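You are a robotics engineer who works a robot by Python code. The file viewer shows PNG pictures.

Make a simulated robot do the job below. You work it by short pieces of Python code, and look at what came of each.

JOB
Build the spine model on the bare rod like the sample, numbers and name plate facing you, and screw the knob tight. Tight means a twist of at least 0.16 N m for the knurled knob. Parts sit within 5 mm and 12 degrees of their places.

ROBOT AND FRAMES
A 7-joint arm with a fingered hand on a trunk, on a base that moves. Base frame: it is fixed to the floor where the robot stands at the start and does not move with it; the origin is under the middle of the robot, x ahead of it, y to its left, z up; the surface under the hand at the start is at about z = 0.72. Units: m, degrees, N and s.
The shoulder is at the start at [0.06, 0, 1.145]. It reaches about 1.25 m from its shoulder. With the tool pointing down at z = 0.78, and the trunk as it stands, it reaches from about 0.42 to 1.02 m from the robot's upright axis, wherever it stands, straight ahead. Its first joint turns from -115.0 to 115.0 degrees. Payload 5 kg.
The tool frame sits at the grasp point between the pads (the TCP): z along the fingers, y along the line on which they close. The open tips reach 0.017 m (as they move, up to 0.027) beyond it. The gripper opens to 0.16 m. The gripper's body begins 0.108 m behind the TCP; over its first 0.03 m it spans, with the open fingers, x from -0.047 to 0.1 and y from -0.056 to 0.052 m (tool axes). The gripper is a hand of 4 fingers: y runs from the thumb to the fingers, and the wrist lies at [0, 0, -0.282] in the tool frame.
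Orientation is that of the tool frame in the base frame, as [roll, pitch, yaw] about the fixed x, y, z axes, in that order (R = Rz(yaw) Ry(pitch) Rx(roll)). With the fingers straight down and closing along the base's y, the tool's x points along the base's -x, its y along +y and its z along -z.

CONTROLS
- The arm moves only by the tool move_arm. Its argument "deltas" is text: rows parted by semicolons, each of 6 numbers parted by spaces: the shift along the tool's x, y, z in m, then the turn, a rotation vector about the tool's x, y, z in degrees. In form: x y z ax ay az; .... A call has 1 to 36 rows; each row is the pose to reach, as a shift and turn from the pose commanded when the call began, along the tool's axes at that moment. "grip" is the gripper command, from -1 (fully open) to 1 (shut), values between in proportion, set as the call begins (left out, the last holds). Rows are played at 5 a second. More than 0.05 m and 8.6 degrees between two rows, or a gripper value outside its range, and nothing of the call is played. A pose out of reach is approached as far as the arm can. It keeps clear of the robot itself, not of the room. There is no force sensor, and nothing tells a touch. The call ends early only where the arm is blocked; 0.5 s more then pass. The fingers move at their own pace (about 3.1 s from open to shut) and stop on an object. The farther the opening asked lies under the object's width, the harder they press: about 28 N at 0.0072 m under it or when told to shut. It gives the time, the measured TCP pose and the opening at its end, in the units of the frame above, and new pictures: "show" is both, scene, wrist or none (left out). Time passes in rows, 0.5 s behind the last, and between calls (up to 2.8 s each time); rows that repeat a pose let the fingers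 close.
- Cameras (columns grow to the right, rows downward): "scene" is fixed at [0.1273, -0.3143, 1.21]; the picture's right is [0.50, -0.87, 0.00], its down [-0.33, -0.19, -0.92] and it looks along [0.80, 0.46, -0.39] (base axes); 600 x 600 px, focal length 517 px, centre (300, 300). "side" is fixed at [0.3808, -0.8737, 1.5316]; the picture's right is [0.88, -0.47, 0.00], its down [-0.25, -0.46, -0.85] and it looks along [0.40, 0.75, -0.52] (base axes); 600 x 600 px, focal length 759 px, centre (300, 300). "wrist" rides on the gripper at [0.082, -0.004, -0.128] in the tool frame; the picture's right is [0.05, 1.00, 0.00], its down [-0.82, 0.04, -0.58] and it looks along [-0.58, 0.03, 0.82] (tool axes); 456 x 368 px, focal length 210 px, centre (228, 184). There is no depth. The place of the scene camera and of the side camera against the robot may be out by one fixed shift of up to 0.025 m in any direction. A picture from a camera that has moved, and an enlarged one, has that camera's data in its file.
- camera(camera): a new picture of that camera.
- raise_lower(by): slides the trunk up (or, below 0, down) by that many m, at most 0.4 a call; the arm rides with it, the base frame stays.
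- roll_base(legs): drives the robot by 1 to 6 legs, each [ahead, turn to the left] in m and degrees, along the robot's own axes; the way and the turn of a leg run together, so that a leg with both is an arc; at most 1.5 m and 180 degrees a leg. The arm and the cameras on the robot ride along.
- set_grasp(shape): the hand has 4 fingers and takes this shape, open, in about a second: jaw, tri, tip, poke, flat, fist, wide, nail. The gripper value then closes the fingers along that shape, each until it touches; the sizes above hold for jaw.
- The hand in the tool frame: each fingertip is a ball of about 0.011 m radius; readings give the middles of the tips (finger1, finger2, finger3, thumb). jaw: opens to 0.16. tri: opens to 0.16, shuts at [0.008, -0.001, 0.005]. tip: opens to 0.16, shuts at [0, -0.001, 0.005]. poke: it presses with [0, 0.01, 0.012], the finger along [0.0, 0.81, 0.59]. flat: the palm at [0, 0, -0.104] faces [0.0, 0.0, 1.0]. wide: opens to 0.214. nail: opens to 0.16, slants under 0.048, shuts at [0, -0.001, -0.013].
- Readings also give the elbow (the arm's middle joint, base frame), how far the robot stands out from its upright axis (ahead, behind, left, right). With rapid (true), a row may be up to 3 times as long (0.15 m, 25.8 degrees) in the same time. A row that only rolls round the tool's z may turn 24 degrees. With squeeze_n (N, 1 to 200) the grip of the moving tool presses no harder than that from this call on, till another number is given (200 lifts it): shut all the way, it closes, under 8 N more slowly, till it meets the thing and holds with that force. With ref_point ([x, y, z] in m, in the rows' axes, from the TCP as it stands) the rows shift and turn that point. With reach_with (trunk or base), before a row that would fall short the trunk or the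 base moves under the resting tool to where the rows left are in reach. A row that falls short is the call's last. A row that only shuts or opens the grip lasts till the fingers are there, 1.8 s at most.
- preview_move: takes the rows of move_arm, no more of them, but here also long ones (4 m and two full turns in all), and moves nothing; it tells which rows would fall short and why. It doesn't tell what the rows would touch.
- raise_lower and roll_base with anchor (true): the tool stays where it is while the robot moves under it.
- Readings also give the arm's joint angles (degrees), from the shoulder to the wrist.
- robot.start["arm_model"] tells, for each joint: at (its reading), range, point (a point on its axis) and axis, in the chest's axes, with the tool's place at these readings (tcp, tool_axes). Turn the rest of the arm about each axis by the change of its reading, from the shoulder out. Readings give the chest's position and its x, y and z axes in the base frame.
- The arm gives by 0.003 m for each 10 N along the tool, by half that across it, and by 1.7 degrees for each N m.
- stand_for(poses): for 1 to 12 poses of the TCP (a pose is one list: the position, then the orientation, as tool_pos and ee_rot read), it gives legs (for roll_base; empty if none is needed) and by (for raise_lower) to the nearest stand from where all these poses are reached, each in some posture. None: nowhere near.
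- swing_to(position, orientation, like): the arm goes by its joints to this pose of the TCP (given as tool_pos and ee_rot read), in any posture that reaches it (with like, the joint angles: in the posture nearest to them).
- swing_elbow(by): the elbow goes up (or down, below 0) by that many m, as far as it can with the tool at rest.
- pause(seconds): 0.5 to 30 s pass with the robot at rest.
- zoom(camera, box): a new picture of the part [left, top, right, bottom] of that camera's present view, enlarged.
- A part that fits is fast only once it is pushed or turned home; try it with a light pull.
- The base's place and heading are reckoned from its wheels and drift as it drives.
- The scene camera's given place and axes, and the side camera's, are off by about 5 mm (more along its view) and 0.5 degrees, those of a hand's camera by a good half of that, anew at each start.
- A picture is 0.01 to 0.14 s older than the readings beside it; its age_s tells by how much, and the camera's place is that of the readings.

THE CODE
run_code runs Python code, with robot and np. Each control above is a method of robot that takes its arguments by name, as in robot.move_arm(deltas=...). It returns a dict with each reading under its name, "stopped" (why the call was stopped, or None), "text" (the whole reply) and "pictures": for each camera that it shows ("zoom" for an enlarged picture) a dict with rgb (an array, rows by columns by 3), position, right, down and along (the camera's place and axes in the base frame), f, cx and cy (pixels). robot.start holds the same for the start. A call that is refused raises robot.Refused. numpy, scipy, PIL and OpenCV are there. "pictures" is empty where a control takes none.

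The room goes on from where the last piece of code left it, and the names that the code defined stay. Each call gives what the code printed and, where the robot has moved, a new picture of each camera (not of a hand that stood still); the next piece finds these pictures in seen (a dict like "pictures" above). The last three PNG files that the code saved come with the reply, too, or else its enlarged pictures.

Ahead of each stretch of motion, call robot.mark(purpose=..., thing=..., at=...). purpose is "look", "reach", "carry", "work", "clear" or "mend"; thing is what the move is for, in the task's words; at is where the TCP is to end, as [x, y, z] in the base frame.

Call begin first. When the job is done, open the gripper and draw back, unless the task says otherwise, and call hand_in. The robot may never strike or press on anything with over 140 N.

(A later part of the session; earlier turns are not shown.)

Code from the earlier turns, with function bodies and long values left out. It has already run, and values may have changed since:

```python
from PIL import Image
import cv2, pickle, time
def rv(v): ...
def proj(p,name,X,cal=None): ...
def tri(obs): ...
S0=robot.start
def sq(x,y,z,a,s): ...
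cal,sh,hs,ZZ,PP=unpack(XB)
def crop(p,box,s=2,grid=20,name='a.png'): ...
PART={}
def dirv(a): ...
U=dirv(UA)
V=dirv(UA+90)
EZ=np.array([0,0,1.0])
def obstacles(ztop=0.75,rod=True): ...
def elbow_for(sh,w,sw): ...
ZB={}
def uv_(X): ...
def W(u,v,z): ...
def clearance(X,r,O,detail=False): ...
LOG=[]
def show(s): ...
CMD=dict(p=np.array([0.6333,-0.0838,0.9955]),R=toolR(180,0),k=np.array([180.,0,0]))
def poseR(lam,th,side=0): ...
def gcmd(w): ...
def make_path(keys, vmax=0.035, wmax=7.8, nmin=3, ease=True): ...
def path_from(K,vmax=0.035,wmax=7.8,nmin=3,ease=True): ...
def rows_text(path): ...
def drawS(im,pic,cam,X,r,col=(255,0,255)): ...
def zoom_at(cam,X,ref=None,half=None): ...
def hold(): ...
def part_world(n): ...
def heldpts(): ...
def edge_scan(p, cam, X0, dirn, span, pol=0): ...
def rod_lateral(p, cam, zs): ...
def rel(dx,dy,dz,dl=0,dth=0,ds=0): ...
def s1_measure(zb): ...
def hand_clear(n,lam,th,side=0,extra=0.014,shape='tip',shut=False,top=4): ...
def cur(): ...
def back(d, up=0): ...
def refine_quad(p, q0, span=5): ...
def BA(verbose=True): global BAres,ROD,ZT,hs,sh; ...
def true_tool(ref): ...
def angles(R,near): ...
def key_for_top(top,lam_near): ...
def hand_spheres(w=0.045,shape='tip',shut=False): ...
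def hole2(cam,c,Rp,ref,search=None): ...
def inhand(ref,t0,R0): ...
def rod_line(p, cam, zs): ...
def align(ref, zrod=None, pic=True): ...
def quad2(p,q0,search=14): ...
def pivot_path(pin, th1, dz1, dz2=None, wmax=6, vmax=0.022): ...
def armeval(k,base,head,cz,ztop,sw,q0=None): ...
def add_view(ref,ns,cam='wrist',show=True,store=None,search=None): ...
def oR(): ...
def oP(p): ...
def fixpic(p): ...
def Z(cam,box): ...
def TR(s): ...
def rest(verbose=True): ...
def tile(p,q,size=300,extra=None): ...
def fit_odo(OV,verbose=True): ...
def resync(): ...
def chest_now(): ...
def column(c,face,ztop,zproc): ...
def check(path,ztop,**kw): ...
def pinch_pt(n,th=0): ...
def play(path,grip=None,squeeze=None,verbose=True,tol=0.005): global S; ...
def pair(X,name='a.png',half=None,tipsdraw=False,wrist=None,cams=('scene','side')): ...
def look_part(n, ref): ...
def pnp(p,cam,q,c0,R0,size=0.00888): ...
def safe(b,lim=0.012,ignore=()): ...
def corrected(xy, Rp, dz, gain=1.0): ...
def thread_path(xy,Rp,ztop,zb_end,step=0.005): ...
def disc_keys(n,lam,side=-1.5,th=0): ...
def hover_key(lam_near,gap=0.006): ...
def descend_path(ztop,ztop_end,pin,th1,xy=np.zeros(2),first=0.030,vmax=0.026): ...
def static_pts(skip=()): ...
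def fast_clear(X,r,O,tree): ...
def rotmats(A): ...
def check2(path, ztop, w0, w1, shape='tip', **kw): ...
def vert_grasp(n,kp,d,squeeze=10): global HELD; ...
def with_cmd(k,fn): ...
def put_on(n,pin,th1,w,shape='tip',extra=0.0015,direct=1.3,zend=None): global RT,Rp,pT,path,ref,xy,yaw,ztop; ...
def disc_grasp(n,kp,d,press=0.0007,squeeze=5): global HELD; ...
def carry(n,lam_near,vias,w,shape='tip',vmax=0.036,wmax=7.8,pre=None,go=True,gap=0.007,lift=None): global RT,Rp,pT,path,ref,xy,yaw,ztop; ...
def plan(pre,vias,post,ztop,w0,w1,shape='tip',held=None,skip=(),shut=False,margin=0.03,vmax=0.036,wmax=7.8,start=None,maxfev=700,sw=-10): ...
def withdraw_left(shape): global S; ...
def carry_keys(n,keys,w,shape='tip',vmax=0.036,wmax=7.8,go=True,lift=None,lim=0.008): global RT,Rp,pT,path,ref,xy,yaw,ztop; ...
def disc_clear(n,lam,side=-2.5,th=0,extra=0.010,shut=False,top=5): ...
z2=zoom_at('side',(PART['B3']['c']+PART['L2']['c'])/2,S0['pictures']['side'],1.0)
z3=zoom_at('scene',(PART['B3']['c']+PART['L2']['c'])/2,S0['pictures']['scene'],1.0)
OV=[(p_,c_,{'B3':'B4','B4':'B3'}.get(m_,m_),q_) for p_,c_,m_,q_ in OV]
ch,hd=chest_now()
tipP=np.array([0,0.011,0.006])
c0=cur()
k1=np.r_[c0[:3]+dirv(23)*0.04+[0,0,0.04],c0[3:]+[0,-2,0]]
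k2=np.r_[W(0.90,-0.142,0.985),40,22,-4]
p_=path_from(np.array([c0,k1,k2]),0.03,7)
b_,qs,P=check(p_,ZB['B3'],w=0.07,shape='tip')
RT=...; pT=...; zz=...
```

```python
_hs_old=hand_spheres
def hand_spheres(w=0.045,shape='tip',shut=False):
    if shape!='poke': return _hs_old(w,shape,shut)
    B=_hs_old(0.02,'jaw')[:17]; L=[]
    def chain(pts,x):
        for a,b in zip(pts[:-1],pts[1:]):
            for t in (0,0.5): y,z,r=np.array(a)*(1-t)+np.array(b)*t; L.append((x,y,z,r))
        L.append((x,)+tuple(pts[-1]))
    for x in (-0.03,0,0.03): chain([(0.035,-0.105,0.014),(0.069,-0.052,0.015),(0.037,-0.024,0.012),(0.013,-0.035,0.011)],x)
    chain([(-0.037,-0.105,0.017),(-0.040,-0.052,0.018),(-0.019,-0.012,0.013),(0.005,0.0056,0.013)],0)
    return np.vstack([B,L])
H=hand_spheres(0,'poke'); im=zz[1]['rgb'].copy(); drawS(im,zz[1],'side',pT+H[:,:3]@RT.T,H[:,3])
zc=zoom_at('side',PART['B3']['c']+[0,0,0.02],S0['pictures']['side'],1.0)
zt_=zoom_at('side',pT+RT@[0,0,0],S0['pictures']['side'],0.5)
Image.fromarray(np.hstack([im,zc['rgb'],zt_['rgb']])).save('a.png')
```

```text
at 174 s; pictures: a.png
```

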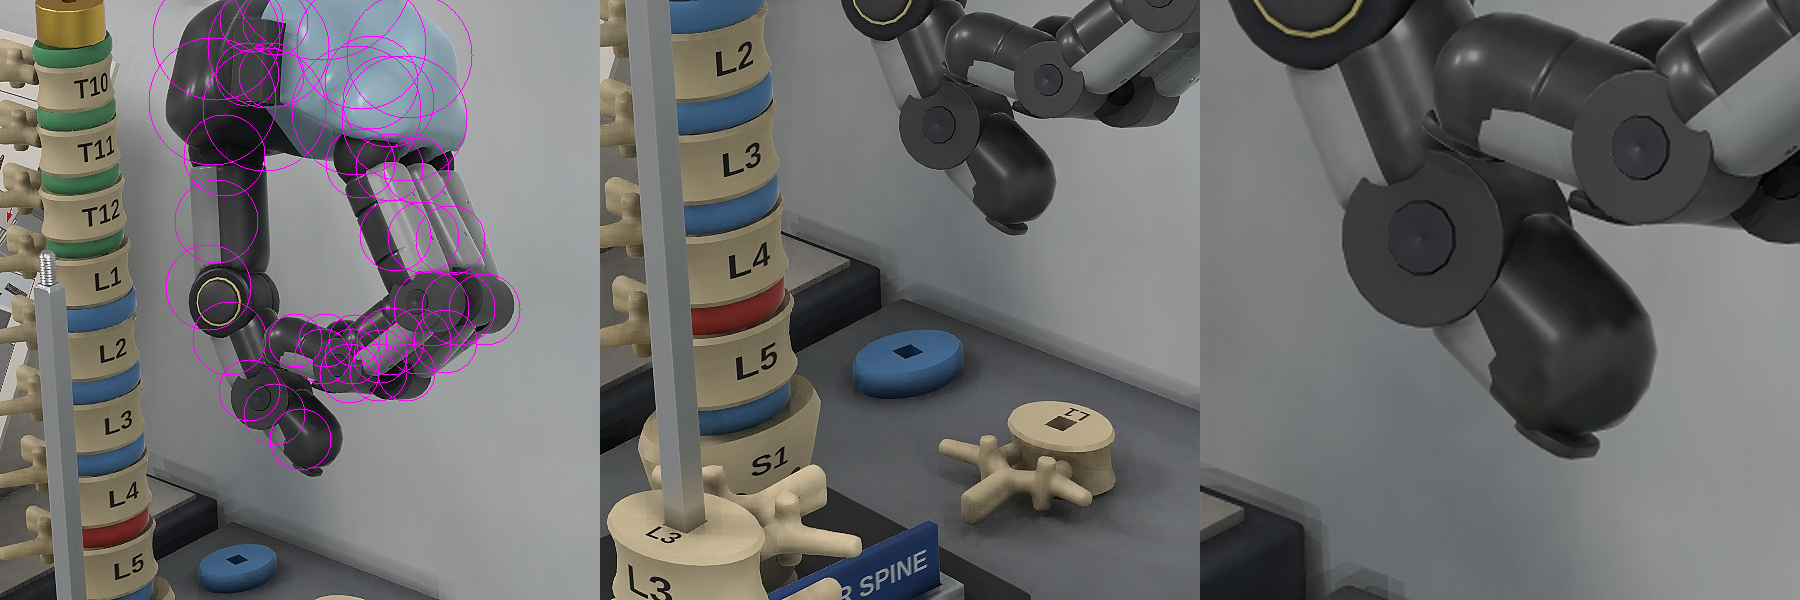

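```python
HP=hand_spheres(0,'poke'); HP[17:,1]+=0.001
L1P=part_world('L1'); O_=obstacles(0.925)
def pk_key(u,v,lam,th,side,H=HP,ti=-1,zc=0.7425):
    R=poseR(lam,th,side); return np.r_[W(u,v,zc)-R@H[ti,:3],lam,th,side]
def pk_eval(lam,th,side,H=HP,ti=-1,sw=-25,pts=((1.158,0.137),(1.174,0.10),(1.178,0.06),(1.178,0.02),(1.174,-0.01))):
    R=poseR(lam,th,side); best={}
    for u,v in pts:
        k=pk_key(u,v,lam,th,side,H,ti); X=k[:3]+H[:,:3]@R.T; r=H[:,3]
        D=clearance(X,r,O_,True); D['L1']=np.min(np.linalg.norm(X[:,None]-L1P[None],axis=2).min(1)-r-0.002)
        m=np.linalg.norm(H[:,:3]-H[ti,:3],axis=1)>0.022; D['low']=np.min((X[:,2]-r-0.731)[m])+0.004
        w_=k[:3]-0.282*R[:,2]; sh_=ch+0.06*dirv(hd); e=elbow_for(sh_,w_,sw); ts=np.linspace(0.12,1,10)
        D['arm']=clearance(w_+(e-w_)*ts[:,None],0.052+0.025*ts,O_)[0]-0.008
        f=(w_-e)/np.linalg.norm(w_-e); D['j6']=(np.degrees(np.arccos(f@R[:,2]))-5)/1000
        for k_,v_ in D.items(): best[k_]=min(best.get(k_,9),v_)
    return best
res_=[]
for lam in range(0,360,10):
    for th in range(-45,46,5):
        for side in range(-45,46,5):
            R=poseR(lam,th,side); l=-R[:,2]; 
            if l@V>-0.3 or l@U>0.05 or l[2]<0.62: continue
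            b=pk_eval(lam,th,side); res_.append((min(b.values()),lam,th,side,b))
res_.sort(key=lambda r:-r[0])
for r in res_[:14]: print(round(r[0]*1000),r[1:4],[(k,round(v*1000)) for k,v in sorted(r[4].items(),key=lambda kv:kv[1])[:5]])
print('side>=-12')
for r in [r for r in res_ if r[3]>=-12][:8]: print(round(r[0]*1000),r[1:4],[(k,round(v*1000)) for k,v in sorted(r[4].items(),key=lambda kv:kv[1])[:5]])
```

```text
7 (220, 30, -25) [('L1', 7), ('wall', 7), ('low', 8), ('j6', 8), ('arm', 24)]
5 (210, 25, -30) [('low', 5), ('wall', 8), ('j6', 8), ('L1', 10), ('sample', 13)]
5 (210, 30, -30) [('low', 5), ('L1', 6), ('j6', 8), ('wall', 12), ('sample', 15)]
4 (220, 25, -20) [('wall', 4), ('j6', 5), ('arm', 8), ('L1', 10), ('low', 10)]
3 (210, 25, -35) [('low', 3), ('wall', 5), ('L1', 7), ('j6', 14), ('sample', 24)]
3 (210, 30, -35) [('low', 3), ('L1', 5), ('wall', 11), ('j6', 14), ('sample', 21)]
3 (210, 20, -25) [('wall', 3), ('sample', 6), ('j6', 7), ('low', 8), ('arm', 13)]
3 (200, 25, -35) [('L1', 3), ('low', 3), ('sample', 4), ('j6', 9), ('wall', 9)]
3 (230, 30, -15) [('j6', 3), ('L1', 3), ('arm', 5), ('wall', 6), ('low', 12)]
3 (210, 35, -30) [('L1', 3), ('sample', 4), ('low', 5), ('j6', 11), ('arm', 12)]
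2 (220, 35, -30) [('L1', 2), ('low', 5), ('wall', 8), ('j6', 14), ('sample', 32)]
2 (220, 35, -25) [('L1', 2), ('low', 7), ('j6', 9), ('wall', 12), ('sample', 16)]
2 (210, 25, -25) [('j6', 2), ('sample', 3), ('arm', 6), ('low', 8), ('wall', 9)]
2 (200, 20, -35) [('sample', 2), ('low', 3), ('L1', 4), ('wall', 5), ('j6', 9)]
side>=-12
0 (240, 30, -10) [('wall', 0), ('L1', 1), ('j6', 4), ('arm', 5), ('low', 14)]
-2 (250, 35, -5) [('L1', -2), ('wall', -2), ('j6', 3), ('arm', 9), ('low', 13)]
-3 (240, 35, -10) [('L1', -3), ('j6', 2), ('wall', 3), ('arm', 7), ('sample', 10)]
-5 (250, 40, -5) [('L1', -5), ('wall', 0), ('j6', 6), ('low', 9), ('sample', 12)]
-5 (250, 30, -5) [('wall', -5), ('L1', 1), ('arm', 5), ('j6', 5), ('low', 16)]
-5 (250, 40, -10) [('wall', -5), ('L1', -3), ('low', 11), ('j6', 11), ('arm', 35)]
-5 (260, 40, 0) [('L1', -5), ('wall', -5), ('low', 7), ('j6', 7), ('sample', 19)]
-6 (240, 40, -10) [('L1', -6), ('sample', 4), ('wall', 5), ('j6', 6), ('arm', 7)]
at 174 s; pictures: none, as the robot has not moved
```

```python
def chainH(chains):
    L=[]; tipsI=[]
    for x,pts in chains:
        for a,b in zip(pts[:-1],pts[1:]):
            for t in (0,0.5): y,z,r=np.array(a)*(1-t)+np.array(b)*t; L.append((x,y,z,r))
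        L.append((x,)+tuple(pts[-1])); tipsI.append(17+len(L)-1)
    return np.vstack([_hs_old(0.02,'jaw')[:17],L]),tipsI
F=[(0.037,-0.108,0.014),(0.046,-0.05,0.015),(0.046,-0.008,0.012),(0.046,0.017,0.011)]
T=[(-0.037,-0.105,0.017),(-0.039,-0.055,0.018),(-0.039,-0.012,0.013),(-0.039,0.015,0.013)]
HF,tF=chainH([(-0.03,F),(0,F),(0.03,F),(0,T)])
Fj=[(0.035,-0.105,0.014),(0.048,-0.046,0.015),(0.031,-0.010,0.012),(0.011,0.006,0.011)]
Tj=[(-0.037,-0.105,0.017),(-0.049,-0.052,0.018),(-0.037,-0.013,0.013),(-0.013,0.004,0.013)]
HJ,tJ=chainH([(-0.03,Fj),(0,Fj),(0.03,Fj),(0,Tj)])
for nm,H_,tI in (('flat',HF,tF),('jaw',HJ,tJ)):
  for ti in (tI[0],tI[2]):
    res2=[]
    for lam in range(0,360,10):
        for th in (range(-50,-14,5) if ti==tI[0] else range(15,51,5)):
            for side in range(-40,41,5):
                R=poseR(lam,th,side); l=-R[:,2]
                if l@V>-0.3 or l@U>0.1 or l[2]<0.58: continue
                b=pk_eval(lam,th,side,H_,ti); res2.append((min(b.values()),lam,th,side,b))
    res2.sort(key=lambda r:-r[0]); print(nm,ti)
    for r in res2[:5]: print(' ',round(r[0]*1000),r[1:4],[(k,round(v*1000)) for k,v in sorted(r[4].items(),key=lambda kv:kv[1])[:5]])
```

```text
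flat 23
  13 (110, -50, 0) [('L1', 13), ('wall', 17), ('ltable', 19), ('low', 20), ('j6', 33)]
  11 (110, -45, 0) [('L1', 11), ('wall', 16), ('ltable', 16), ('low', 21), ('j6', 30)]
  11 (100, -50, 5) [('wall', 11), ('ltable', 15), ('L1', 16), ('low', 20), ('j6', 31)]
  11 (120, -50, -5) [('L1', 11), ('wall', 12), ('low', 20), ('ltable', 23), ('sample', 35)]
  10 (100, -45, 5) [('wall', 10), ('ltable', 13), ('L1', 15), ('low', 21), ('j6', 27)]
flat 37
  -19 (340, 15, 40) [('wall', -19), ('L1', -3), ('ltable', 1), ('j6', 12), ('low', 12)]
  -22 (180, 40, -40) [('wall', -22), ('low', -19), ('sample', -18), ('L1', -10), ('arm', 4)]
  -24 (200, 45, -25) [('sample', -24), ('wall', -23), ('arm', -4), ('low', 0), ('L1', 7)]
  -24 (330, 15, 40) [('wall', -24), ('arm', -10), ('sample', -4), ('ltable', -3), ('L1', 1)]
  -25 (180, 35, -40) [('wall', -25), ('low', -24), ('L1', -12), ('sample', -11), ('arm', 10)]
jaw 23
  -1 (110, -50, -20) [('wall', -1), ('L1', 6), ('ltable', 13), ('sample', 17), ('low', 18)]
  -1 (110, -45, -20) [('wall', -1), ('L1', 4), ('sample', 4), ('arm', 11), ('ltable', 11)]
  -1 (120, -50, -25) [('wall', -1), ('L1', 4), ('ltable', 15), ('low', 18), ('sample', 19)]
  -1 (120, -45, -30) [('sample', -1), ('L1', 0), ('wall', 5), ('arm', 11), ('ltable', 11)]
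  -1 (120, -45, -25) [('wall', -1), ('L1', 1), ('ltable', 13), ('low', 18), ('sample', 18)]
jaw 37
  -4 (330, 20, 35) [('L1', -4), ('wall', 0), ('ltable', 3), ('arm', 5), ('low', 5)]
  -4 (330, 25, 35) [('L1', -4), ('wall', -4), ('low', 5), ('ltable', 8), ('j6', 14)]
  -5 (330, 20, 30) [('wall', -5), ('L1', -3), ('ltable', 3), ('low', 7), ('arm', 8)]
  -6 (330, 20, 40) [('L1', -6), ('sample', -1), ('arm', 1), ('low', 3), ('ltable', 3)]
  -6 (320, 25, 35) [('L1', -6), ('wall', -5), ('arm', -1), ('sample', 0), ('low', 5)]
at 174 s; pictures: none, as the robot has not moved
```

```python
robot.mark(purpose='reach',thing='blue disc in the corner',at=[float(v) for v in PART['B3']['c']+[0,0,0.012]])
S=robot.set_grasp(shape='flat'); LOG.append(S); show(S); print(S['text'][:600])
pT,RT,ref=rest()
zs=zoom_at('side',CMD['p']-CMD['R'][:,2]*0.05,S0['pictures']['side'],1.4); im=zs['rgb'].copy(); drawS(im,zs,'side',pT+HF[:,:3]@RT.T,HF[:,3])
zt_=zoom_at('side',pT+RT@[0,0.02,0],S0['pictures']['side'],0.7)
Image.fromarray(np.hstack([im,zt_['rgb']])).save('a.png')
```

```text
t 175.3 pos [0.8842, 0.2252, 0.9849] rot [176.2, 21.9, 39.8] open 0.1523 stopped None
 q [-0.9, 48.9, 36.7, 110.6, -40.0, 58.5, 112.7] elbow [0.8121, 0.0357, 1.5942] chest [0.3563, 0.0023, 1.2935] base [0.3557, 0.0026, 0.2]
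 tips [[0.0299, 0.0121, 0.0179], [-0.0002, 0.0387, 0.0204], [-0.0305, 0.0132, 0.0165], [0.0004, 0.0238, 0.0024]]
time: 175.3
tool_pos: [0.8842, 0.2252, 0.9849]
ee_rot: [176.2, 21.9, 39.8]
opening: 0.1523
shape: flat
fingertips: [[0.0299, 0.0121, 0.0179], [-0.0002, 0.0387, 0.0204], [-0.0305, 0.0132, 0.0165], [0.0004, 0.0238, 0.0024]]
joint angles: [-0.9, 48.9, 36.7, 110.6, -40.0, 58.5, 112.7]
elbow: [0.8121, 0.0357, 1.5942]
trunk travel left (down, up): [-0.648, 0.342]
robot x, y, heading: [0.3557, 0.0026, 0.2]
stands out: [0.662, 0.31, 0.37, 0.35]
chest position: [0.3563, 0.0023, 1.2935]
chest axes: [[1.0, 0.0043, -0.0001], [-0.0043, 1.0, -0.0001], [0.0001, 0.0001, 1.0]]
rest err mm [-0.3  2.5 -0.2] deg [ 0.22  0.09 -0.39]
at 175 s; pictures: scene, wrist, side, a.png
```

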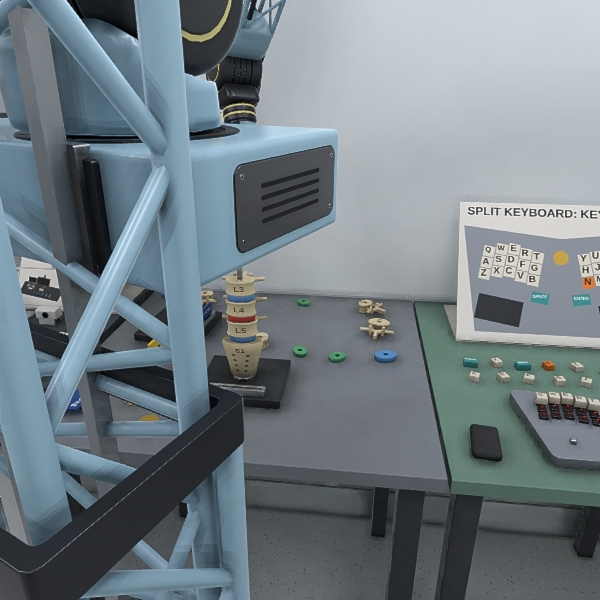

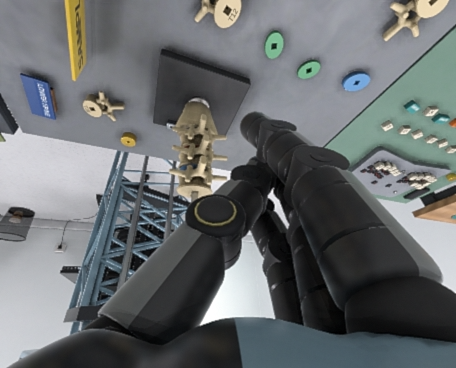

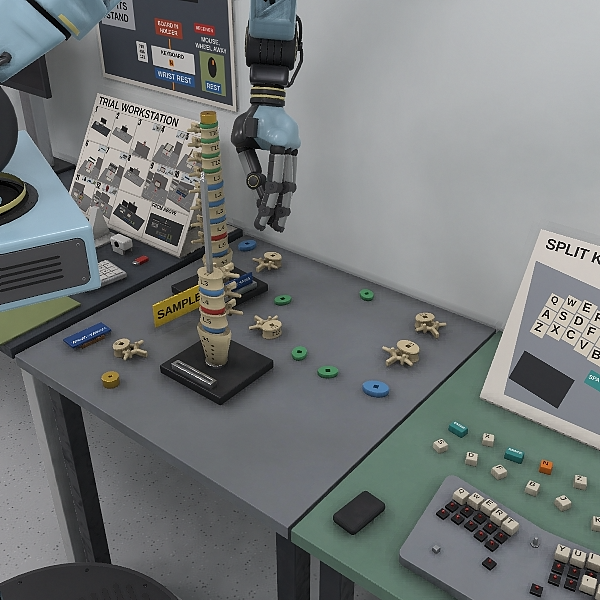

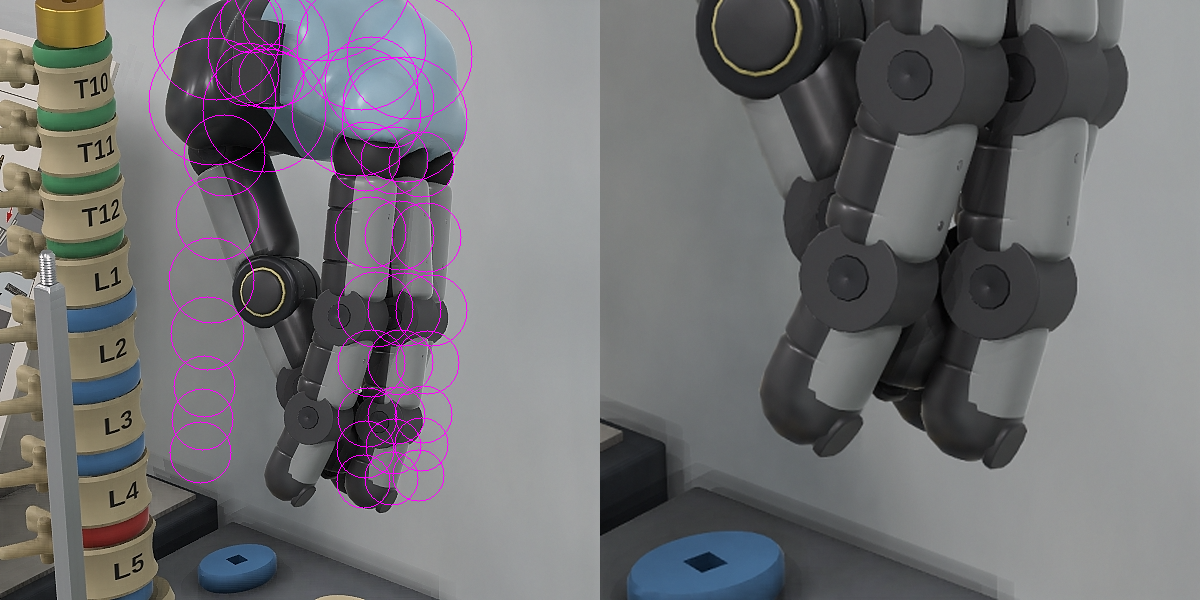

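```python
r_=robot.camera(camera='side'); print(r_.get('fingertips'),r_.get('time'))
F13=[(0.037,-0.108,0.014),(0.037,-0.047,0.015),(0.026,-0.006,0.012),(0.013,0.017,0.011)]
F2=[(0.037,-0.108,0.014),(0.047,-0.048,0.015),(0.044,-0.006,0.012),(0.039,0.020,0.011)]
T=[(-0.037,-0.105,0.017),(-0.015,-0.058,0.018),(0.003,-0.019,0.013),(0.024,0.002,0.013)]
HF,tF=chainH([(-0.03,F13),(0,F2),(0.03,F13),(0,T)])
_hs2=hand_spheres
def hand_spheres(w=0.045,shape='tip',shut=False): return HF if shape=='flat' else _hs2(w,shape,shut)
zs=zoom_at('side',CMD['p']-CMD['R'][:,2]*0.05,S0['pictures']['side'],1.4); im=zs['rgb'].copy(); drawS(im,zs,'side',pT+HF[:,:3]@RT.T,HF[:,3]); Image.fromarray(im).save('a.png')
for ti in (tF[0],tF[2]):
    res2=[]
    for lam in range(0,360,10):
        for th in (range(-50,-9,5) if ti==tF[0] else range(10,51,5)):
            for side in range(-40,41,5):
                R=poseR(lam,th,side); l=-R[:,2]
                if l@V>-0.3 or l@U>0.1 or l[2]<0.66: continue
                b=pk_eval(lam,th,side,HF,ti); res2.append((min(b.values()),lam,th,side,b))
    res2.sort(key=lambda r:-r[0]); print(ti)
    for r in res2[:10]: print(' ',round(r[0]*1000),r[1:4],[(k,round(v*1000)) for k,v in sorted(r[4].items(),key=lambda kv:kv[1])[:6]])
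```

```text
None None
23
  10 (150, -30, -35) [('wall', 10), ('ltable', 13), ('sample', 16), ('L1', 17), ('j6', 19), ('low', 26)]
  10 (160, -25, -40) [('ltable', 10), ('wall', 12), ('L1', 13), ('sample', 15), ('j6', 21), ('low', 27)]
  8 (140, -30, -30) [('wall', 8), ('ltable', 12), ('j6', 13), ('sample', 13), ('L1', 17), ('arm', 21)]
  8 (150, -25, -35) [('sample', 8), ('ltable', 8), ('wall', 13), ('j6', 14), ('L1', 14), ('arm', 24)]
  8 (150, -25, -30) [('wall', 8), ('ltable', 8), ('L1', 14), ('j6', 15), ('sample', 19), ('low', 27)]
  8 (160, -30, -40) [('wall', 8), ('ltable', 15), ('sample', 16), ('L1', 17), ('j6', 26), ('low', 26)]
  7 (140, -35, -30) [('wall', 7), ('ltable', 16), ('L1', 17), ('sample', 18), ('j6', 18), ('low', 25)]
  7 (140, -25, -25) [('ltable', 7), ('wall', 8), ('arm', 9), ('j6', 11), ('L1', 12), ('sample', 18)]
  7 (150, -35, -35) [('wall', 7), ('L1', 17), ('ltable', 18), ('j6', 24), ('sample', 25), ('low', 25)]
  7 (160, -25, -35) [('wall', 7), ('ltable', 10), ('L1', 13), ('j6', 21), ('sample', 24), ('low', 27)]
37
  3 (270, 45, 10) [('wall', 3), ('L1', 4), ('ltable', 6), ('sample', 8), ('j6', 11), ('arm', 12)]
  2 (280, 45, 15) [('L1', 2), ('ltable', 7), ('wall', 10), ('j6', 13), ('sample', 16), ('low', 17)]
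  2 (270, 40, 10) [('arm', 2), ('wall', 2), ('sample', 4), ('ltable', 4), ('j6', 5), ('L1', 5)]
  2 (280, 40, 15) [('L1', 2), ('ltable', 5), ('j6', 7), ('arm', 8), ('sample', 8), ('wall', 10)]
  1 (290, 45, 20) [('L1', 1), ('ltable', 8), ('wall', 13), ('j6', 15), ('low', 16), ('sample', 27)]
  1 (280, 45, 10) [('wall', 1), ('L1', 4), ('ltable', 8), ('j6', 15), ('low', 18), ('arm', 39)]
  1 (290, 45, 15) [('wall', 1), ('L1', 3), ('ltable', 10), ('low', 17), ('j6', 18), ('arm', 47)]
  1 (290, 40, 15) [('L1', 1), ('wall', 1), ('ltable', 8), ('j6', 13), ('low', 16), ('arm', 31)]
  0 (270, 45, 5) [('wall', 0), ('L1', 5), ('ltable', 8), ('j6', 13), ('low', 19), ('arm', 33)]
  -1 (300, 45, 20) [('wall', -1), ('L1', 0), ('ltable', 12), ('low', 16), ('j6', 21), ('sample', 51)]
at 175 s; pictures: a.png
```

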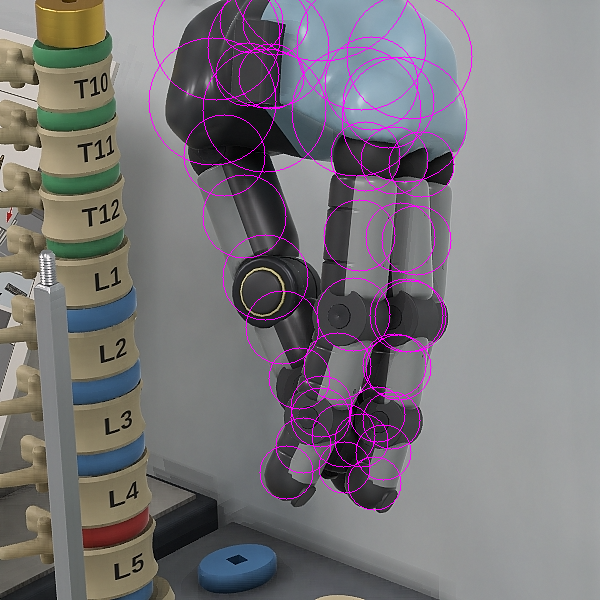

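```python
TI=tF[0]; ATT=(153,-30,-36)
def fk_(u,v,z,att=ATT): return pk_key(u,v,*att,HF,TI,z)
print([(k,round(v*1000)) for k,v in sorted(pk_eval(*ATT,HF,TI).items(),key=lambda kv:kv[1])[:7]])
u0,v0,_=uv_(PART['B3']['c'])[0]
keysA=[fk_(1.04,-0.10,0.90,(95,-2,-24)),fk_(1.135,0.03,0.815,(140,-26,-34)),fk_(u0,v0-0.006,0.768)]
pA=path_from(np.array([cur()]+keysA),0.036,7.8)
b_,qs,P=check(pA,0.925,shape='flat',skip=('B3',)); print(qs[::2].round(0))
keysD=[fk_(u0,v0,0.740),fk_(1.173,0.10,0.740),fk_(1.178,0.06,0.740),fk_(1.178,0.02,0.740),fk_(1.17,-0.02,0.740),fk_(1.13,-0.09,0.740),fk_(1.085,-0.165,0.740)]
pD=path_from(np.array([pA[-1]]+keysD),0.015,7)
b2,qs2,P2=check(pD,0.925,shape='flat',skip=('B3',),q=qs[-1],start=pA[-1]); print(qs2[::4].round(0))
```

```text
[('wall', 9), ('ltable', 13), ('L1', 17), ('sample', 20), ('j6', 21), ('low', 26), ('arm', 49)]
rows 20 tight: [('hand:sample', -22, 10), ('hand:wall', 28, 19), ('hand:table', 37, 19), ('hand:ltable', 39, 19), ('hand:L1', 41, 16), ('hand:stack', 68, 0), ('hand:lboard', 70, 19)]
  q end [  -2.   85.   43.   85. -169.  -12.  123.] sw -48 limit margin [ 97.  66. 104.  28.  -5.  56.  36.] min|j6| 1.0 max step [ 5.  4.  3.  6. 14.  7.  6.]
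[[  -1.   49.   37.  111.  -40.   58.  113.]
 [  -5.   49.   35.  111.  -47.   56.  112.]
 [  -9.   49.   33.  113.  -60.   50.  112.]
 [ -13.   48.   29.  116.  -76.   41.  115.]
 [ -15.   49.   26.  118.  -98.   32.  124.]
 [ -10.   53.   29.  119. -125.   28.  135.]
 [  -1.   60.   36.  117. -146.   24.  136.]
 [   6.   69.   41.  110. -159.   14.  131.]
 [   6.   77.   43.   99. -166.   -1.  126.]
 [   1.   83.   43.   90. -168.   -9.  124.]
 [  -2.   85.   43.   85. -169.  -12.  123.]]
rows 26 tight: [('hand:wall', 8, 8), ('hand:table', 9, 2), ('hand:ltable', 13, 2), ('hand:L1', 15, 13), ('hand:sample', 21, 1), ('hand:G3', 37, 22), ('hand:G4', 49, 24)]
  q end [  25.   85.   40.   92. -176.  -24.  110.] sw -47 limit margin [ 87.  67. 104.  55. -12.  91.  49.] min|j6| 12.0 max step [1. 1. 0. 1. 0. 1. 1.]
[[  -2.   85.   43.   85. -169.  -12.  123.]
 [  -2.   88.   43.   82. -170.  -14.  122.]
 [   2.   88.   42.   81. -171.  -18.  120.]
 [   7.   87.   42.   81. -172.  -21.  118.]
 [  12.   86.   42.   85. -173.  -22.  115.]
 [  18.   86.   41.   89. -174.  -23.  113.]
 [  23.   85.   41.   91. -175.  -24.  110.]]
at 175 s; pictures: none, as the robot has not moved
```

```python
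def att(ld,lm,lam0):
    R=rv(np.radians(lm)*np.cross(EZ,dirv(ld)))@poseR(lam0,0,0); return tuple(angles(R,lam0))
def unatt(k):
    R=poseR(*k); l=-R[:,2]; ld=np.degrees(np.arctan2(l[1],l[0]))%360; lm=np.degrees(np.arccos(l[2])); R0=rv(-np.radians(lm)*np.cross(EZ,dirv(ld)))@R
    return round(ld),round(lm),round(np.degrees(np.arctan2(R0[1,0],R0[0,0])))
print(unatt(CMD['k']),unatt(ATT))
for keysA in ([fk_(1.0,-0.12,0.93,att(325,22,80)),fk_(1.12,-0.03,0.85,att(290,42,125)),fk_(1.158,0.07,0.795,att(280,45,140)),fk_(u0,v0-0.006,0.768)],
              [fk_(1.0,-0.11,0.93,att(315,28,75)),fk_(1.12,-0.01,0.85,att(288,46,120)),fk_(1.158,0.08,0.795,att(280,46,140)),fk_(u0,v0-0.006,0.768)]):
    pA=path_from(np.array([cur()]+keysA),0.036,7.8)
    b_,qs,P=check(pA,0.925,shape='flat',skip=('B3',)); print(qs[::2].round(0))
```

```text
(51, 22, 41) (278, 46, 143)
rows 25 tight: [('hand:sample', 19, 22), ('hand:wall', 25, 21), ('hand:table', 37, 24), ('hand:ltable', 39, 24), ('hand:L1', 43, 21), ('hand:stack', 67, 0), ('hand:lboard', 70, 24)]
  q end [  9. 100.  65.  85. -68.  23.   4.] sw -77 limit margin [89. 55. 77. 36. 96. 56. 59.] min|j6| 23.0 max step [3. 3. 3. 2. 3. 4. 8.]
[[ -1.  49.  37. 111. -40.  58. 113.]
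 [  3.  50.  40. 110. -40.  55. 106.]
 [  9.  53.  45. 108. -39.  51.  94.]
 [ 14.  59.  51. 105. -40.  51.  79.]
 [ 16.  66.  55. 100. -41.  53.  64.]
 [ 18.  71.  59.  97. -44.  52.  51.]
 [ 20.  76.  62.  96. -47.  50.  39.]
 [ 22.  82.  65.  95. -49.  46.  28.]
 [ 23.  88.  68.  93. -51.  44.  18.]
 [ 22.  93.  70.  90. -53.  42.   9.]
 [ 19.  96.  69.  89. -58.  37.   4.]
 [ 14.  99.  68.  87. -64.  29.   1.]
 [ 10. 100.  66.  86. -67.  24.   3.]]
rows 26 tight: [('hand:sample', 19, 23), ('hand:wall', 26, 22), ('hand:table', 37, 25), ('hand:ltable', 39, 25), ('hand:L1', 47, 22), ('hand:stack', 67, 0), ('hand:lboard', 70, 25)]
  q end [  9. 100.  65.  85. -69.  24.   4.] sw -78 limit margin [88. 54. 76. 36. 95. 56. 59.] min|j6| 24.0 max step [4. 4. 3. 3. 3. 3. 8.]
[[ -1.  49.  37. 111. -40.  58. 113.]
 [  4.  50.  40. 111. -39.  54. 107.]
 [ 11.  53.  46. 109. -38.  49.  95.]
 [ 17.  60.  52. 106. -37.  48.  81.]
 [ 20.  68.  57. 101. -38.  50.  66.]
 [ 21.  74.  61.  97. -41.  51.  53.]
 [ 22.  79.  64.  96. -44.  48.  42.]
 [ 23.  84.  66.  95. -47.  44.  32.]
 [ 24.  89.  68.  94. -50.  42.  23.]
 [ 23.  95.  70.  91. -52.  40.  14.]
 [ 21.  97.  71.  89. -56.  38.   8.]
 [ 17.  99.  70.  88. -61.  33.   3.]
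 [ 12. 101.  67.  86. -66.  27.   2.]
 [  9. 100.  65.  85. -69.  24.   4.]]
at 175 s; pictures: none, as the robot has not moved
```

```python
keysA=[fk_(1.0,-0.12,0.93,att(325,22,80)),fk_(1.12,-0.03,0.85,att(290,42,125)),fk_(1.158,0.07,0.795,att(280,45,140)),fk_(u0,v0-0.004,0.766)]
pA=path_from(np.array([cur()]+keysA),0.036,7.8)
b_,qs,P=check(pA,0.925,shape='flat',skip=('B3',)); print({k:round(v[0]*1000) for k,v in b_.items() if k.startswith('arm') and v[0]<0.2},P[3])
pD=path_from(np.array([pA[-1]]+keysD),0.015,7)
b2,qs2,P2=check(pD,0.925,shape='flat',skip=('B3',),q=qs[-1],start=pA[-1]); print({k:round(v[0]*1000) for k,v in b2.items() if k.startswith('arm') and v[0]<0.2},P2[3])
pv=robot.preview_move(deltas=rows_text(pA)); print(pv['text'][:400])
if safe(b_,0.015) and min(v[0] for k,v in b2.items() if k.startswith('arm'))>0.03:
    robot.mark(purpose='reach',thing='blue disc in the corner',at=[float(v) for v in pA[-1][:3]])
    play(pA); pT,RT,ref=rest(); print(S['fingertips'])
    zw=zoom_at('wrist',PART['B3']['c'],ref,2.0); zs=zoom_at('side',PART['B3']['c']+[0,0,0.01],S0['pictures']['side'],0.8)
    Image.fromarray(np.hstack([zs['rgb'],cv2.resize(zw['rgb'],(743,600))])).save('a.png')
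```

```text
rows 25 tight: [('hand:sample', 19, 22), ('hand:wall', 25, 21), ('hand:table', 35, 24), ('hand:ltable', 37, 24), ('hand:L1', 43, 21), ('hand:stack', 67, 0), ('hand:lboard', 70, 24)]
  q end [  9. 100.  65.  85. -68.  23.   4.] sw -77 limit margin [89. 55. 77. 36. 96. 56. 59.] min|j6| 23.0 max step [3. 3. 3. 2. 3. 4. 8.]
{'arm:wall': 102, 'arm:sample': 75, 'arm:rod': 113, 'arm:stack': 146, 'arm:sbase': 191} [ 0.9031 -0.0326  1.1877]
rows 26 tight: [('hand:wall', 8, 8), ('hand:table', 9, 2), ('hand:ltable', 14, 2), ('hand:L1', 15, 10), ('hand:sample', 21, 1), ('hand:G3', 37, 22), ('hand:G4', 49, 24)]
  q end [ 40. 106.  67.  92. -63.  39. -23.] sw -84 limit margin [ 72.  49.  77.  55.  96.  76. 149.] min|j6| 23.0 max step [2. 1. 1. 1. 1. 2. 2.]
{'arm:wall': 97, 'arm:sample': 72, 'arm:rod': 109, 'arm:stack': 129, 'arm:rboard': 180, 'arm:sbase': 167, 'arm:L2': 182, 'arm:G3': 198, 'arm:B4': 196} [ 0.8046 -0.2736  1.1414]
every row is in reach
fingertips at the last pose, as now bent (base frame): [[0.968, 0.601, 0.796], [1.008, 0.608, 0.793], [1.015, 0.578, 0.767], [1.001, 0.586, 0.798]]
t 180.8 rows 25 open 0.1523 err [-0.5 -0.8  0.9] [-0.   0.3  0. ] q [8.8, 100.0, 65.1, 85.3, -67.5, 23.4, 3.6] sw -77 chest z 1.2927
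rest err mm [ 1.  -2.  -0.1] deg [-0.08  0.24 -0.03]
[[0.0299, 0.0121, 0.0179], [-0.0003, 0.0421, 0.0208], [-0.0297, 0.0121, 0.0167], [0.0001, 0.0252, 0.0023]]
at 181 s; pictures: scene, wrist, side, a.png
```

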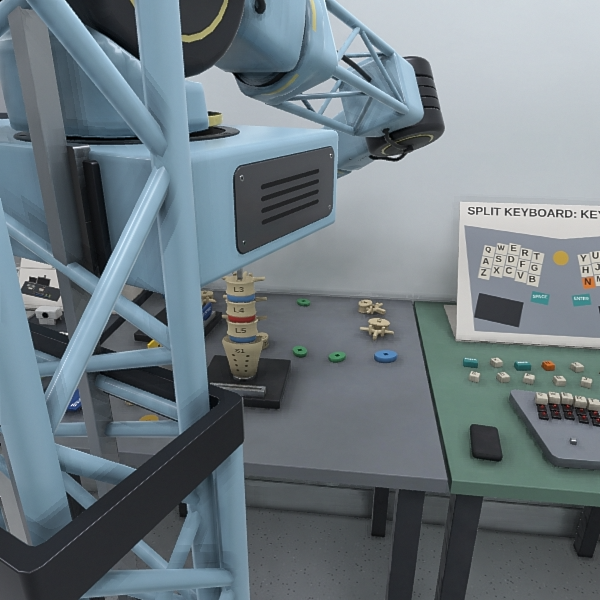

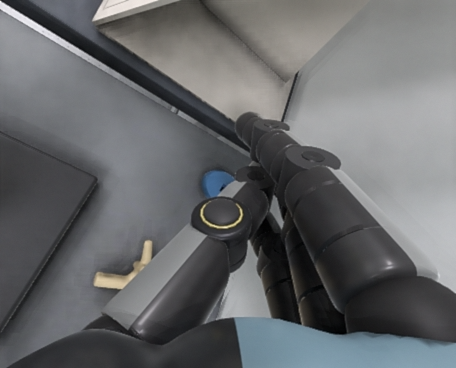

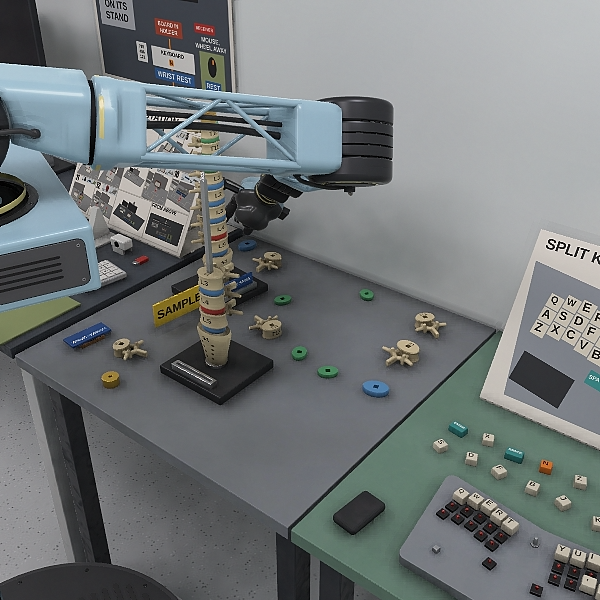

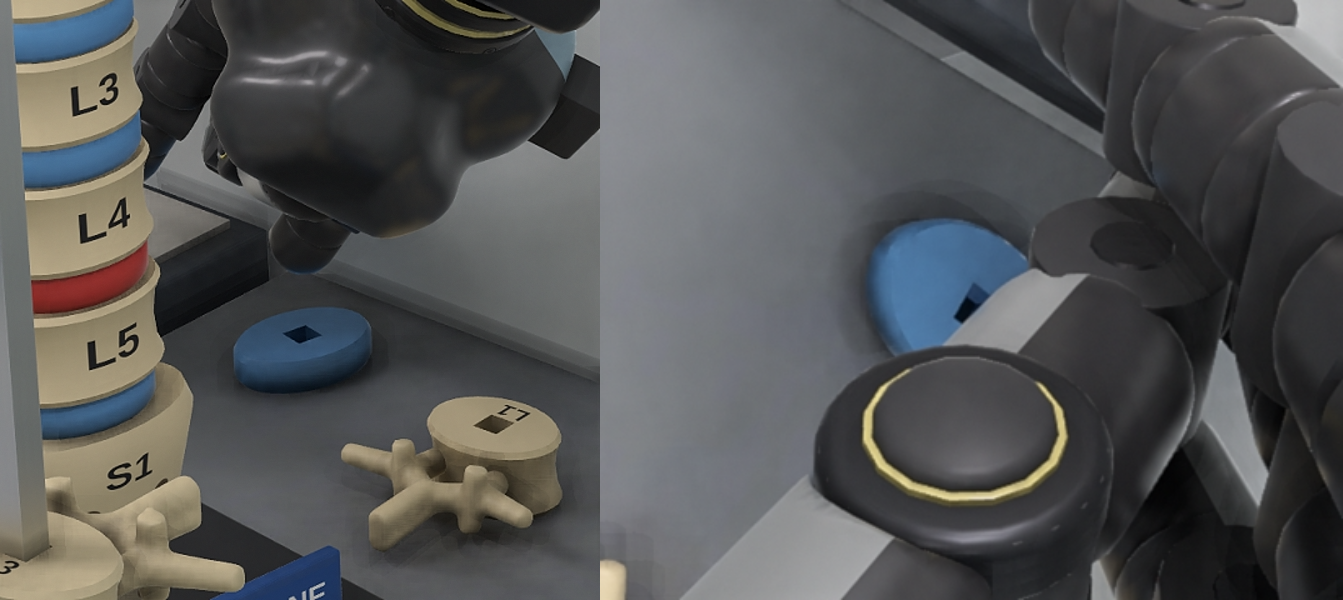

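```python
im=zs['rgb'].copy(); drawS(im,zs,'side',pT+HF[:,:3]@RT.T,HF[:,3])
def dots(im,p,cam,X,col=(255,255,0),s=1.0):
    for u_,v_ in proj(p,cam,X)*s: 
        if np.isfinite(u_) and abs(u_)<5000 and abs(v_)<5000: cv2.circle(im,(int(u_),int(v_)),2,col,-1)
wall=np.array([W(1.209,v,0.72) for v in np.linspace(-0.05,0.185,30)]); lt=np.array([W(u,0.186,0.745) for u in np.linspace(1.0,1.209,30)])
im2=zs['rgb'].copy()
for X in (wall,lt,part_world('L1'),sq(*PART['B3']['c'],np.radians(PART['B3']['a']),hs)): dots(im2,zs,'side',X)
imw=cv2.resize(zw['rgb'],(743,600))
for X in (wall,lt,sq(*PART['B3']['c'],np.radians(PART['B3']['a']),hs),part_world('B3')): dots(imw,zw,'wrist',X,s=743/456)
Image.fromarray(np.hstack([im,im2,imw])).save('a.png')
print(uv_(pT+RT@np.array(S['fingertips'][2])),uv_(PART['B3']['c']))
```

```text
[[1.1575 0.13   0.7656]] [[1.1584 0.1366 0.7305]]
at 181 s; pictures: a.png
```

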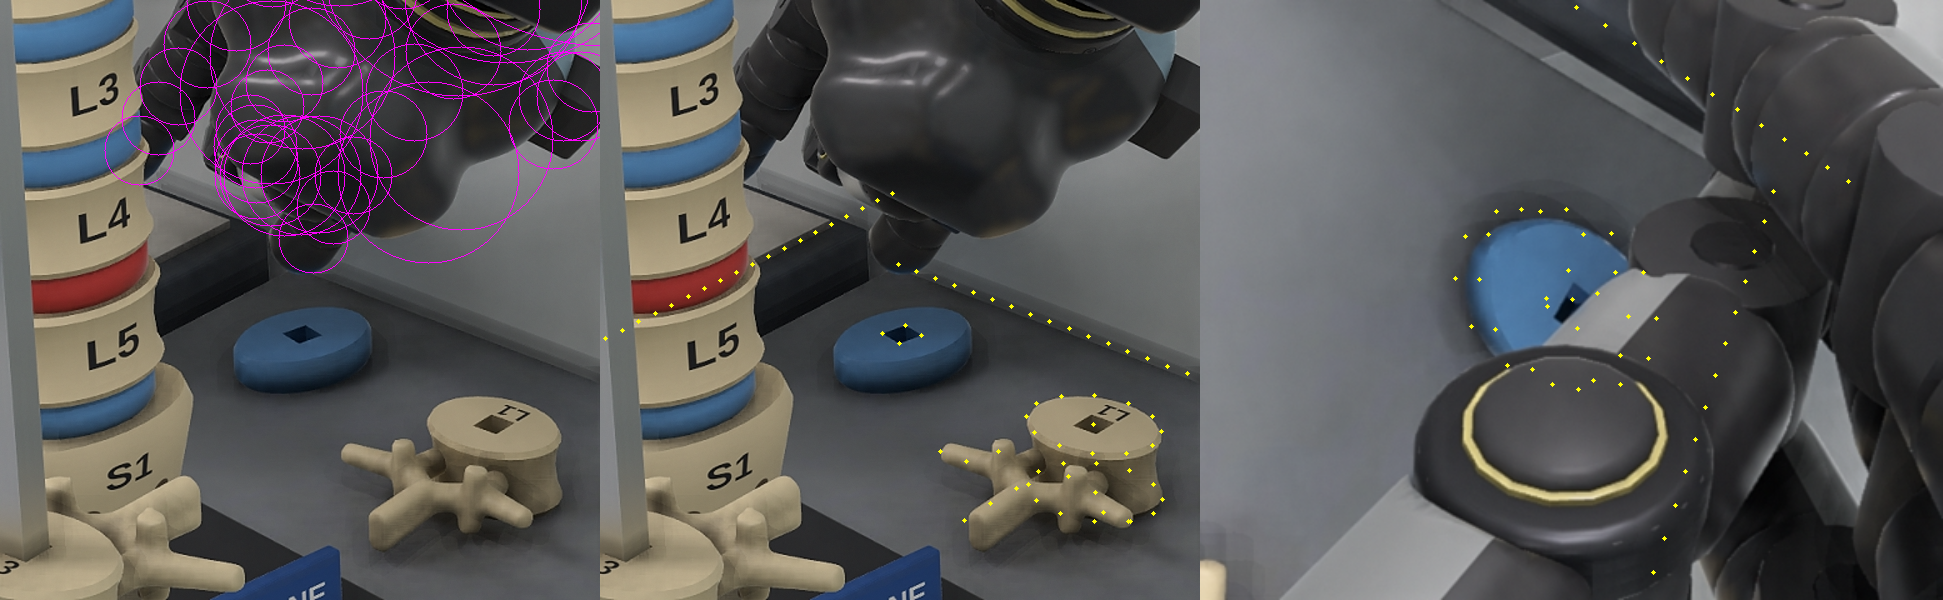

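```python
DU=0.002
k=fk_(u0+DU,v0,0.7385)
robot.mark(purpose='reach',thing='blue disc in the corner',at=[float(v) for v in k[:3]])
play(make_path([fk_(u0+DU,v0,0.752),k],vmax=0.009)); pT,RT,ref=rest(); print(S['fingertips'],uv_(pT+RT@np.array(S['fingertips'][2])))
zw=zoom_at('wrist',PART['B3']['c'],ref,2.0); zs=zoom_at('side',PART['B3']['c']+[0,0,0.01],S0['pictures']['side'],0.6)
im=zs['rgb'].copy(); dots(im,zs,'side',sq(*PART['B3']['c'],np.radians(PART['B3']['a']),hs))
Image.fromarray(np.hstack([im,cv2.resize(zw['rgb'],(743,600))])).save('a.png')
```

```text
t 182.4 rows 6 open 0.1523 err [ 0.5 -0.2  0.7] [ 0.1  0.  -0. ] q [7.9, 102.6, 65.1, 82.7, -67.6, 23.3, 1.5] sw -79 chest z 1.2917
rest err mm [-0.4  0.4  1.3] deg [ 0.13  0.15 -0.  ]
[[0.0299, 0.0121, 0.0179], [-0.0003, 0.0421, 0.0208], [-0.0302, 0.0129, 0.018], [0.0001, 0.0252, 0.0023]] [[1.1604 0.1377 0.7389]]
at 182 s; pictures: scene, wrist, side, a.png
```

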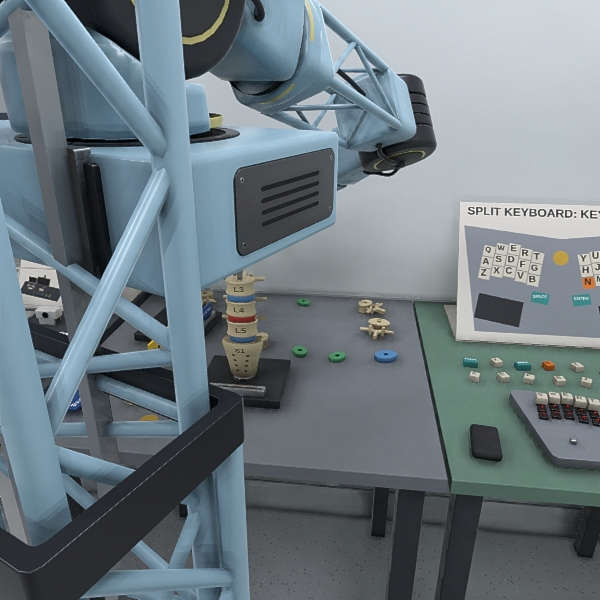

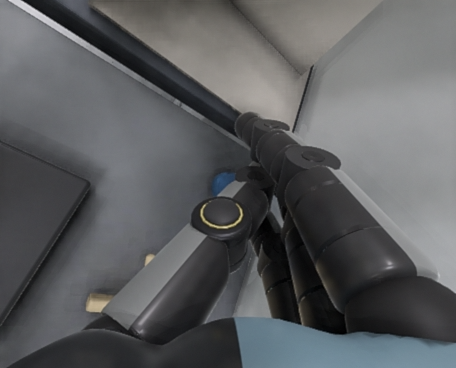

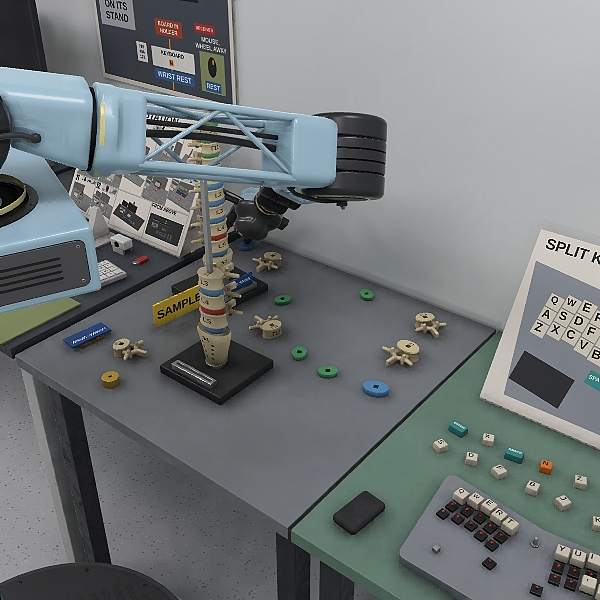

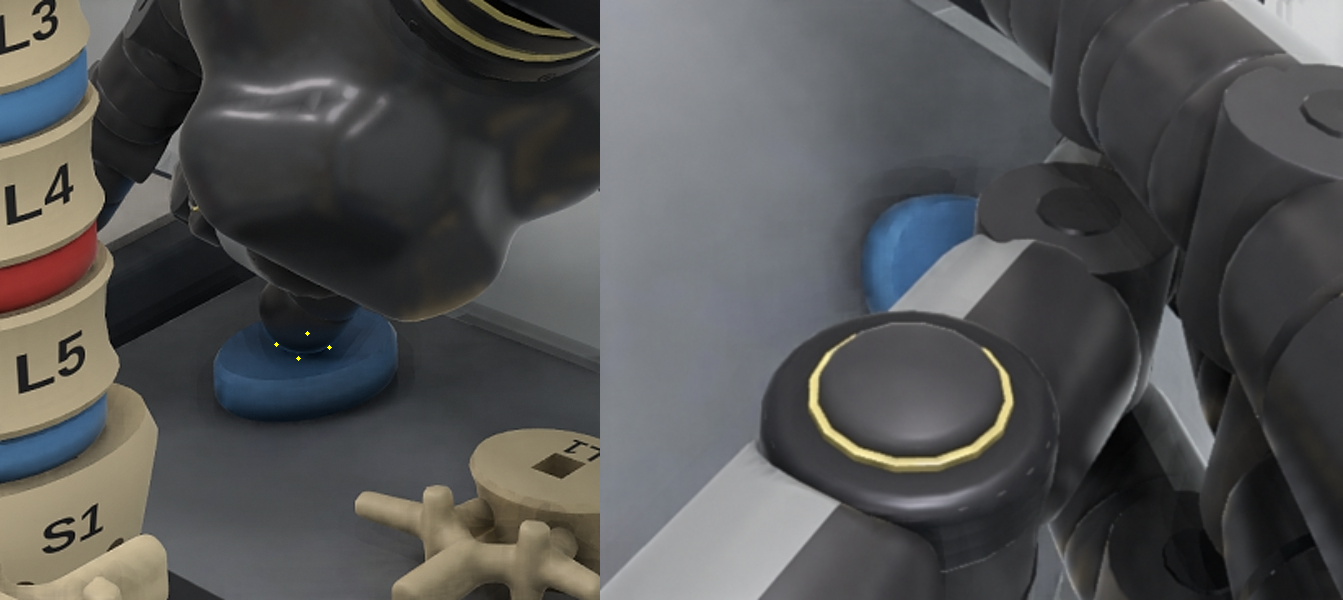

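```python
zd=0.7372
keysD=[fk_(1.166,0.124,zd),fk_(1.176,0.095,zd),fk_(1.179,0.06,zd),fk_(1.179,0.02,zd),fk_(1.172,-0.02,zd),fk_(1.13,-0.09,zd),fk_(1.087,-0.165,zd)]
pD=make_path(keysD,vmax=0.014,wmax=7)
b2,qs2,P2=check(pD,0.925,shape='flat',skip=('B3',))
if safe(b2,0.005):
    robot.mark(purpose='work',thing='blue disc: slide it out of the corner',at=[float(v) for v in pD[-1][:3]])
    play(pD); pT,RT,ref=rest(); print(S['fingertips'],uv_(pT+RT@np.array(S['fingertips'][2])))
    pair(W(1.085,-0.165,0.735),half=1.0)
```

```text
rows 26 tight: [('hand:table', 6, 1), ('hand:wall', 7, 7), ('hand:ltable', 11, 0), ('hand:L1', 12, 12), ('hand:sample', 25, 0), ('hand:G3', 35, 22), ('hand:G4', 46, 24)]
  q end [ 40. 106.  67.  91. -62.  39. -23.] sw -84 limit margin [ 72.  49.  77.  56.  96.  76. 149.] min|j6| 23.0 max step [2. 1. 1. 1. 1. 1. 2.]
t 188.0 rows 26 open 0.1523 err [1.1 1.9 1.8] [ 0.7 -0.6  0. ] q [39.3, 104.3, 65.0, 91.6, -59.0, 36.9, -25.8] sw -82 chest z 1.2925
rest err mm [0.6 1.5 3.3] deg [ 0.59 -0.6   0.09]
[[0.0299, 0.0121, 0.0179], [-0.0003, 0.0421, 0.0208], [-0.0297, 0.0131, 0.0165], [0.0001, 0.0252, 0.0023]] [[ 1.0882 -0.1638  0.7414]]
at 188 s; pictures: scene, wrist, side, a.png
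```

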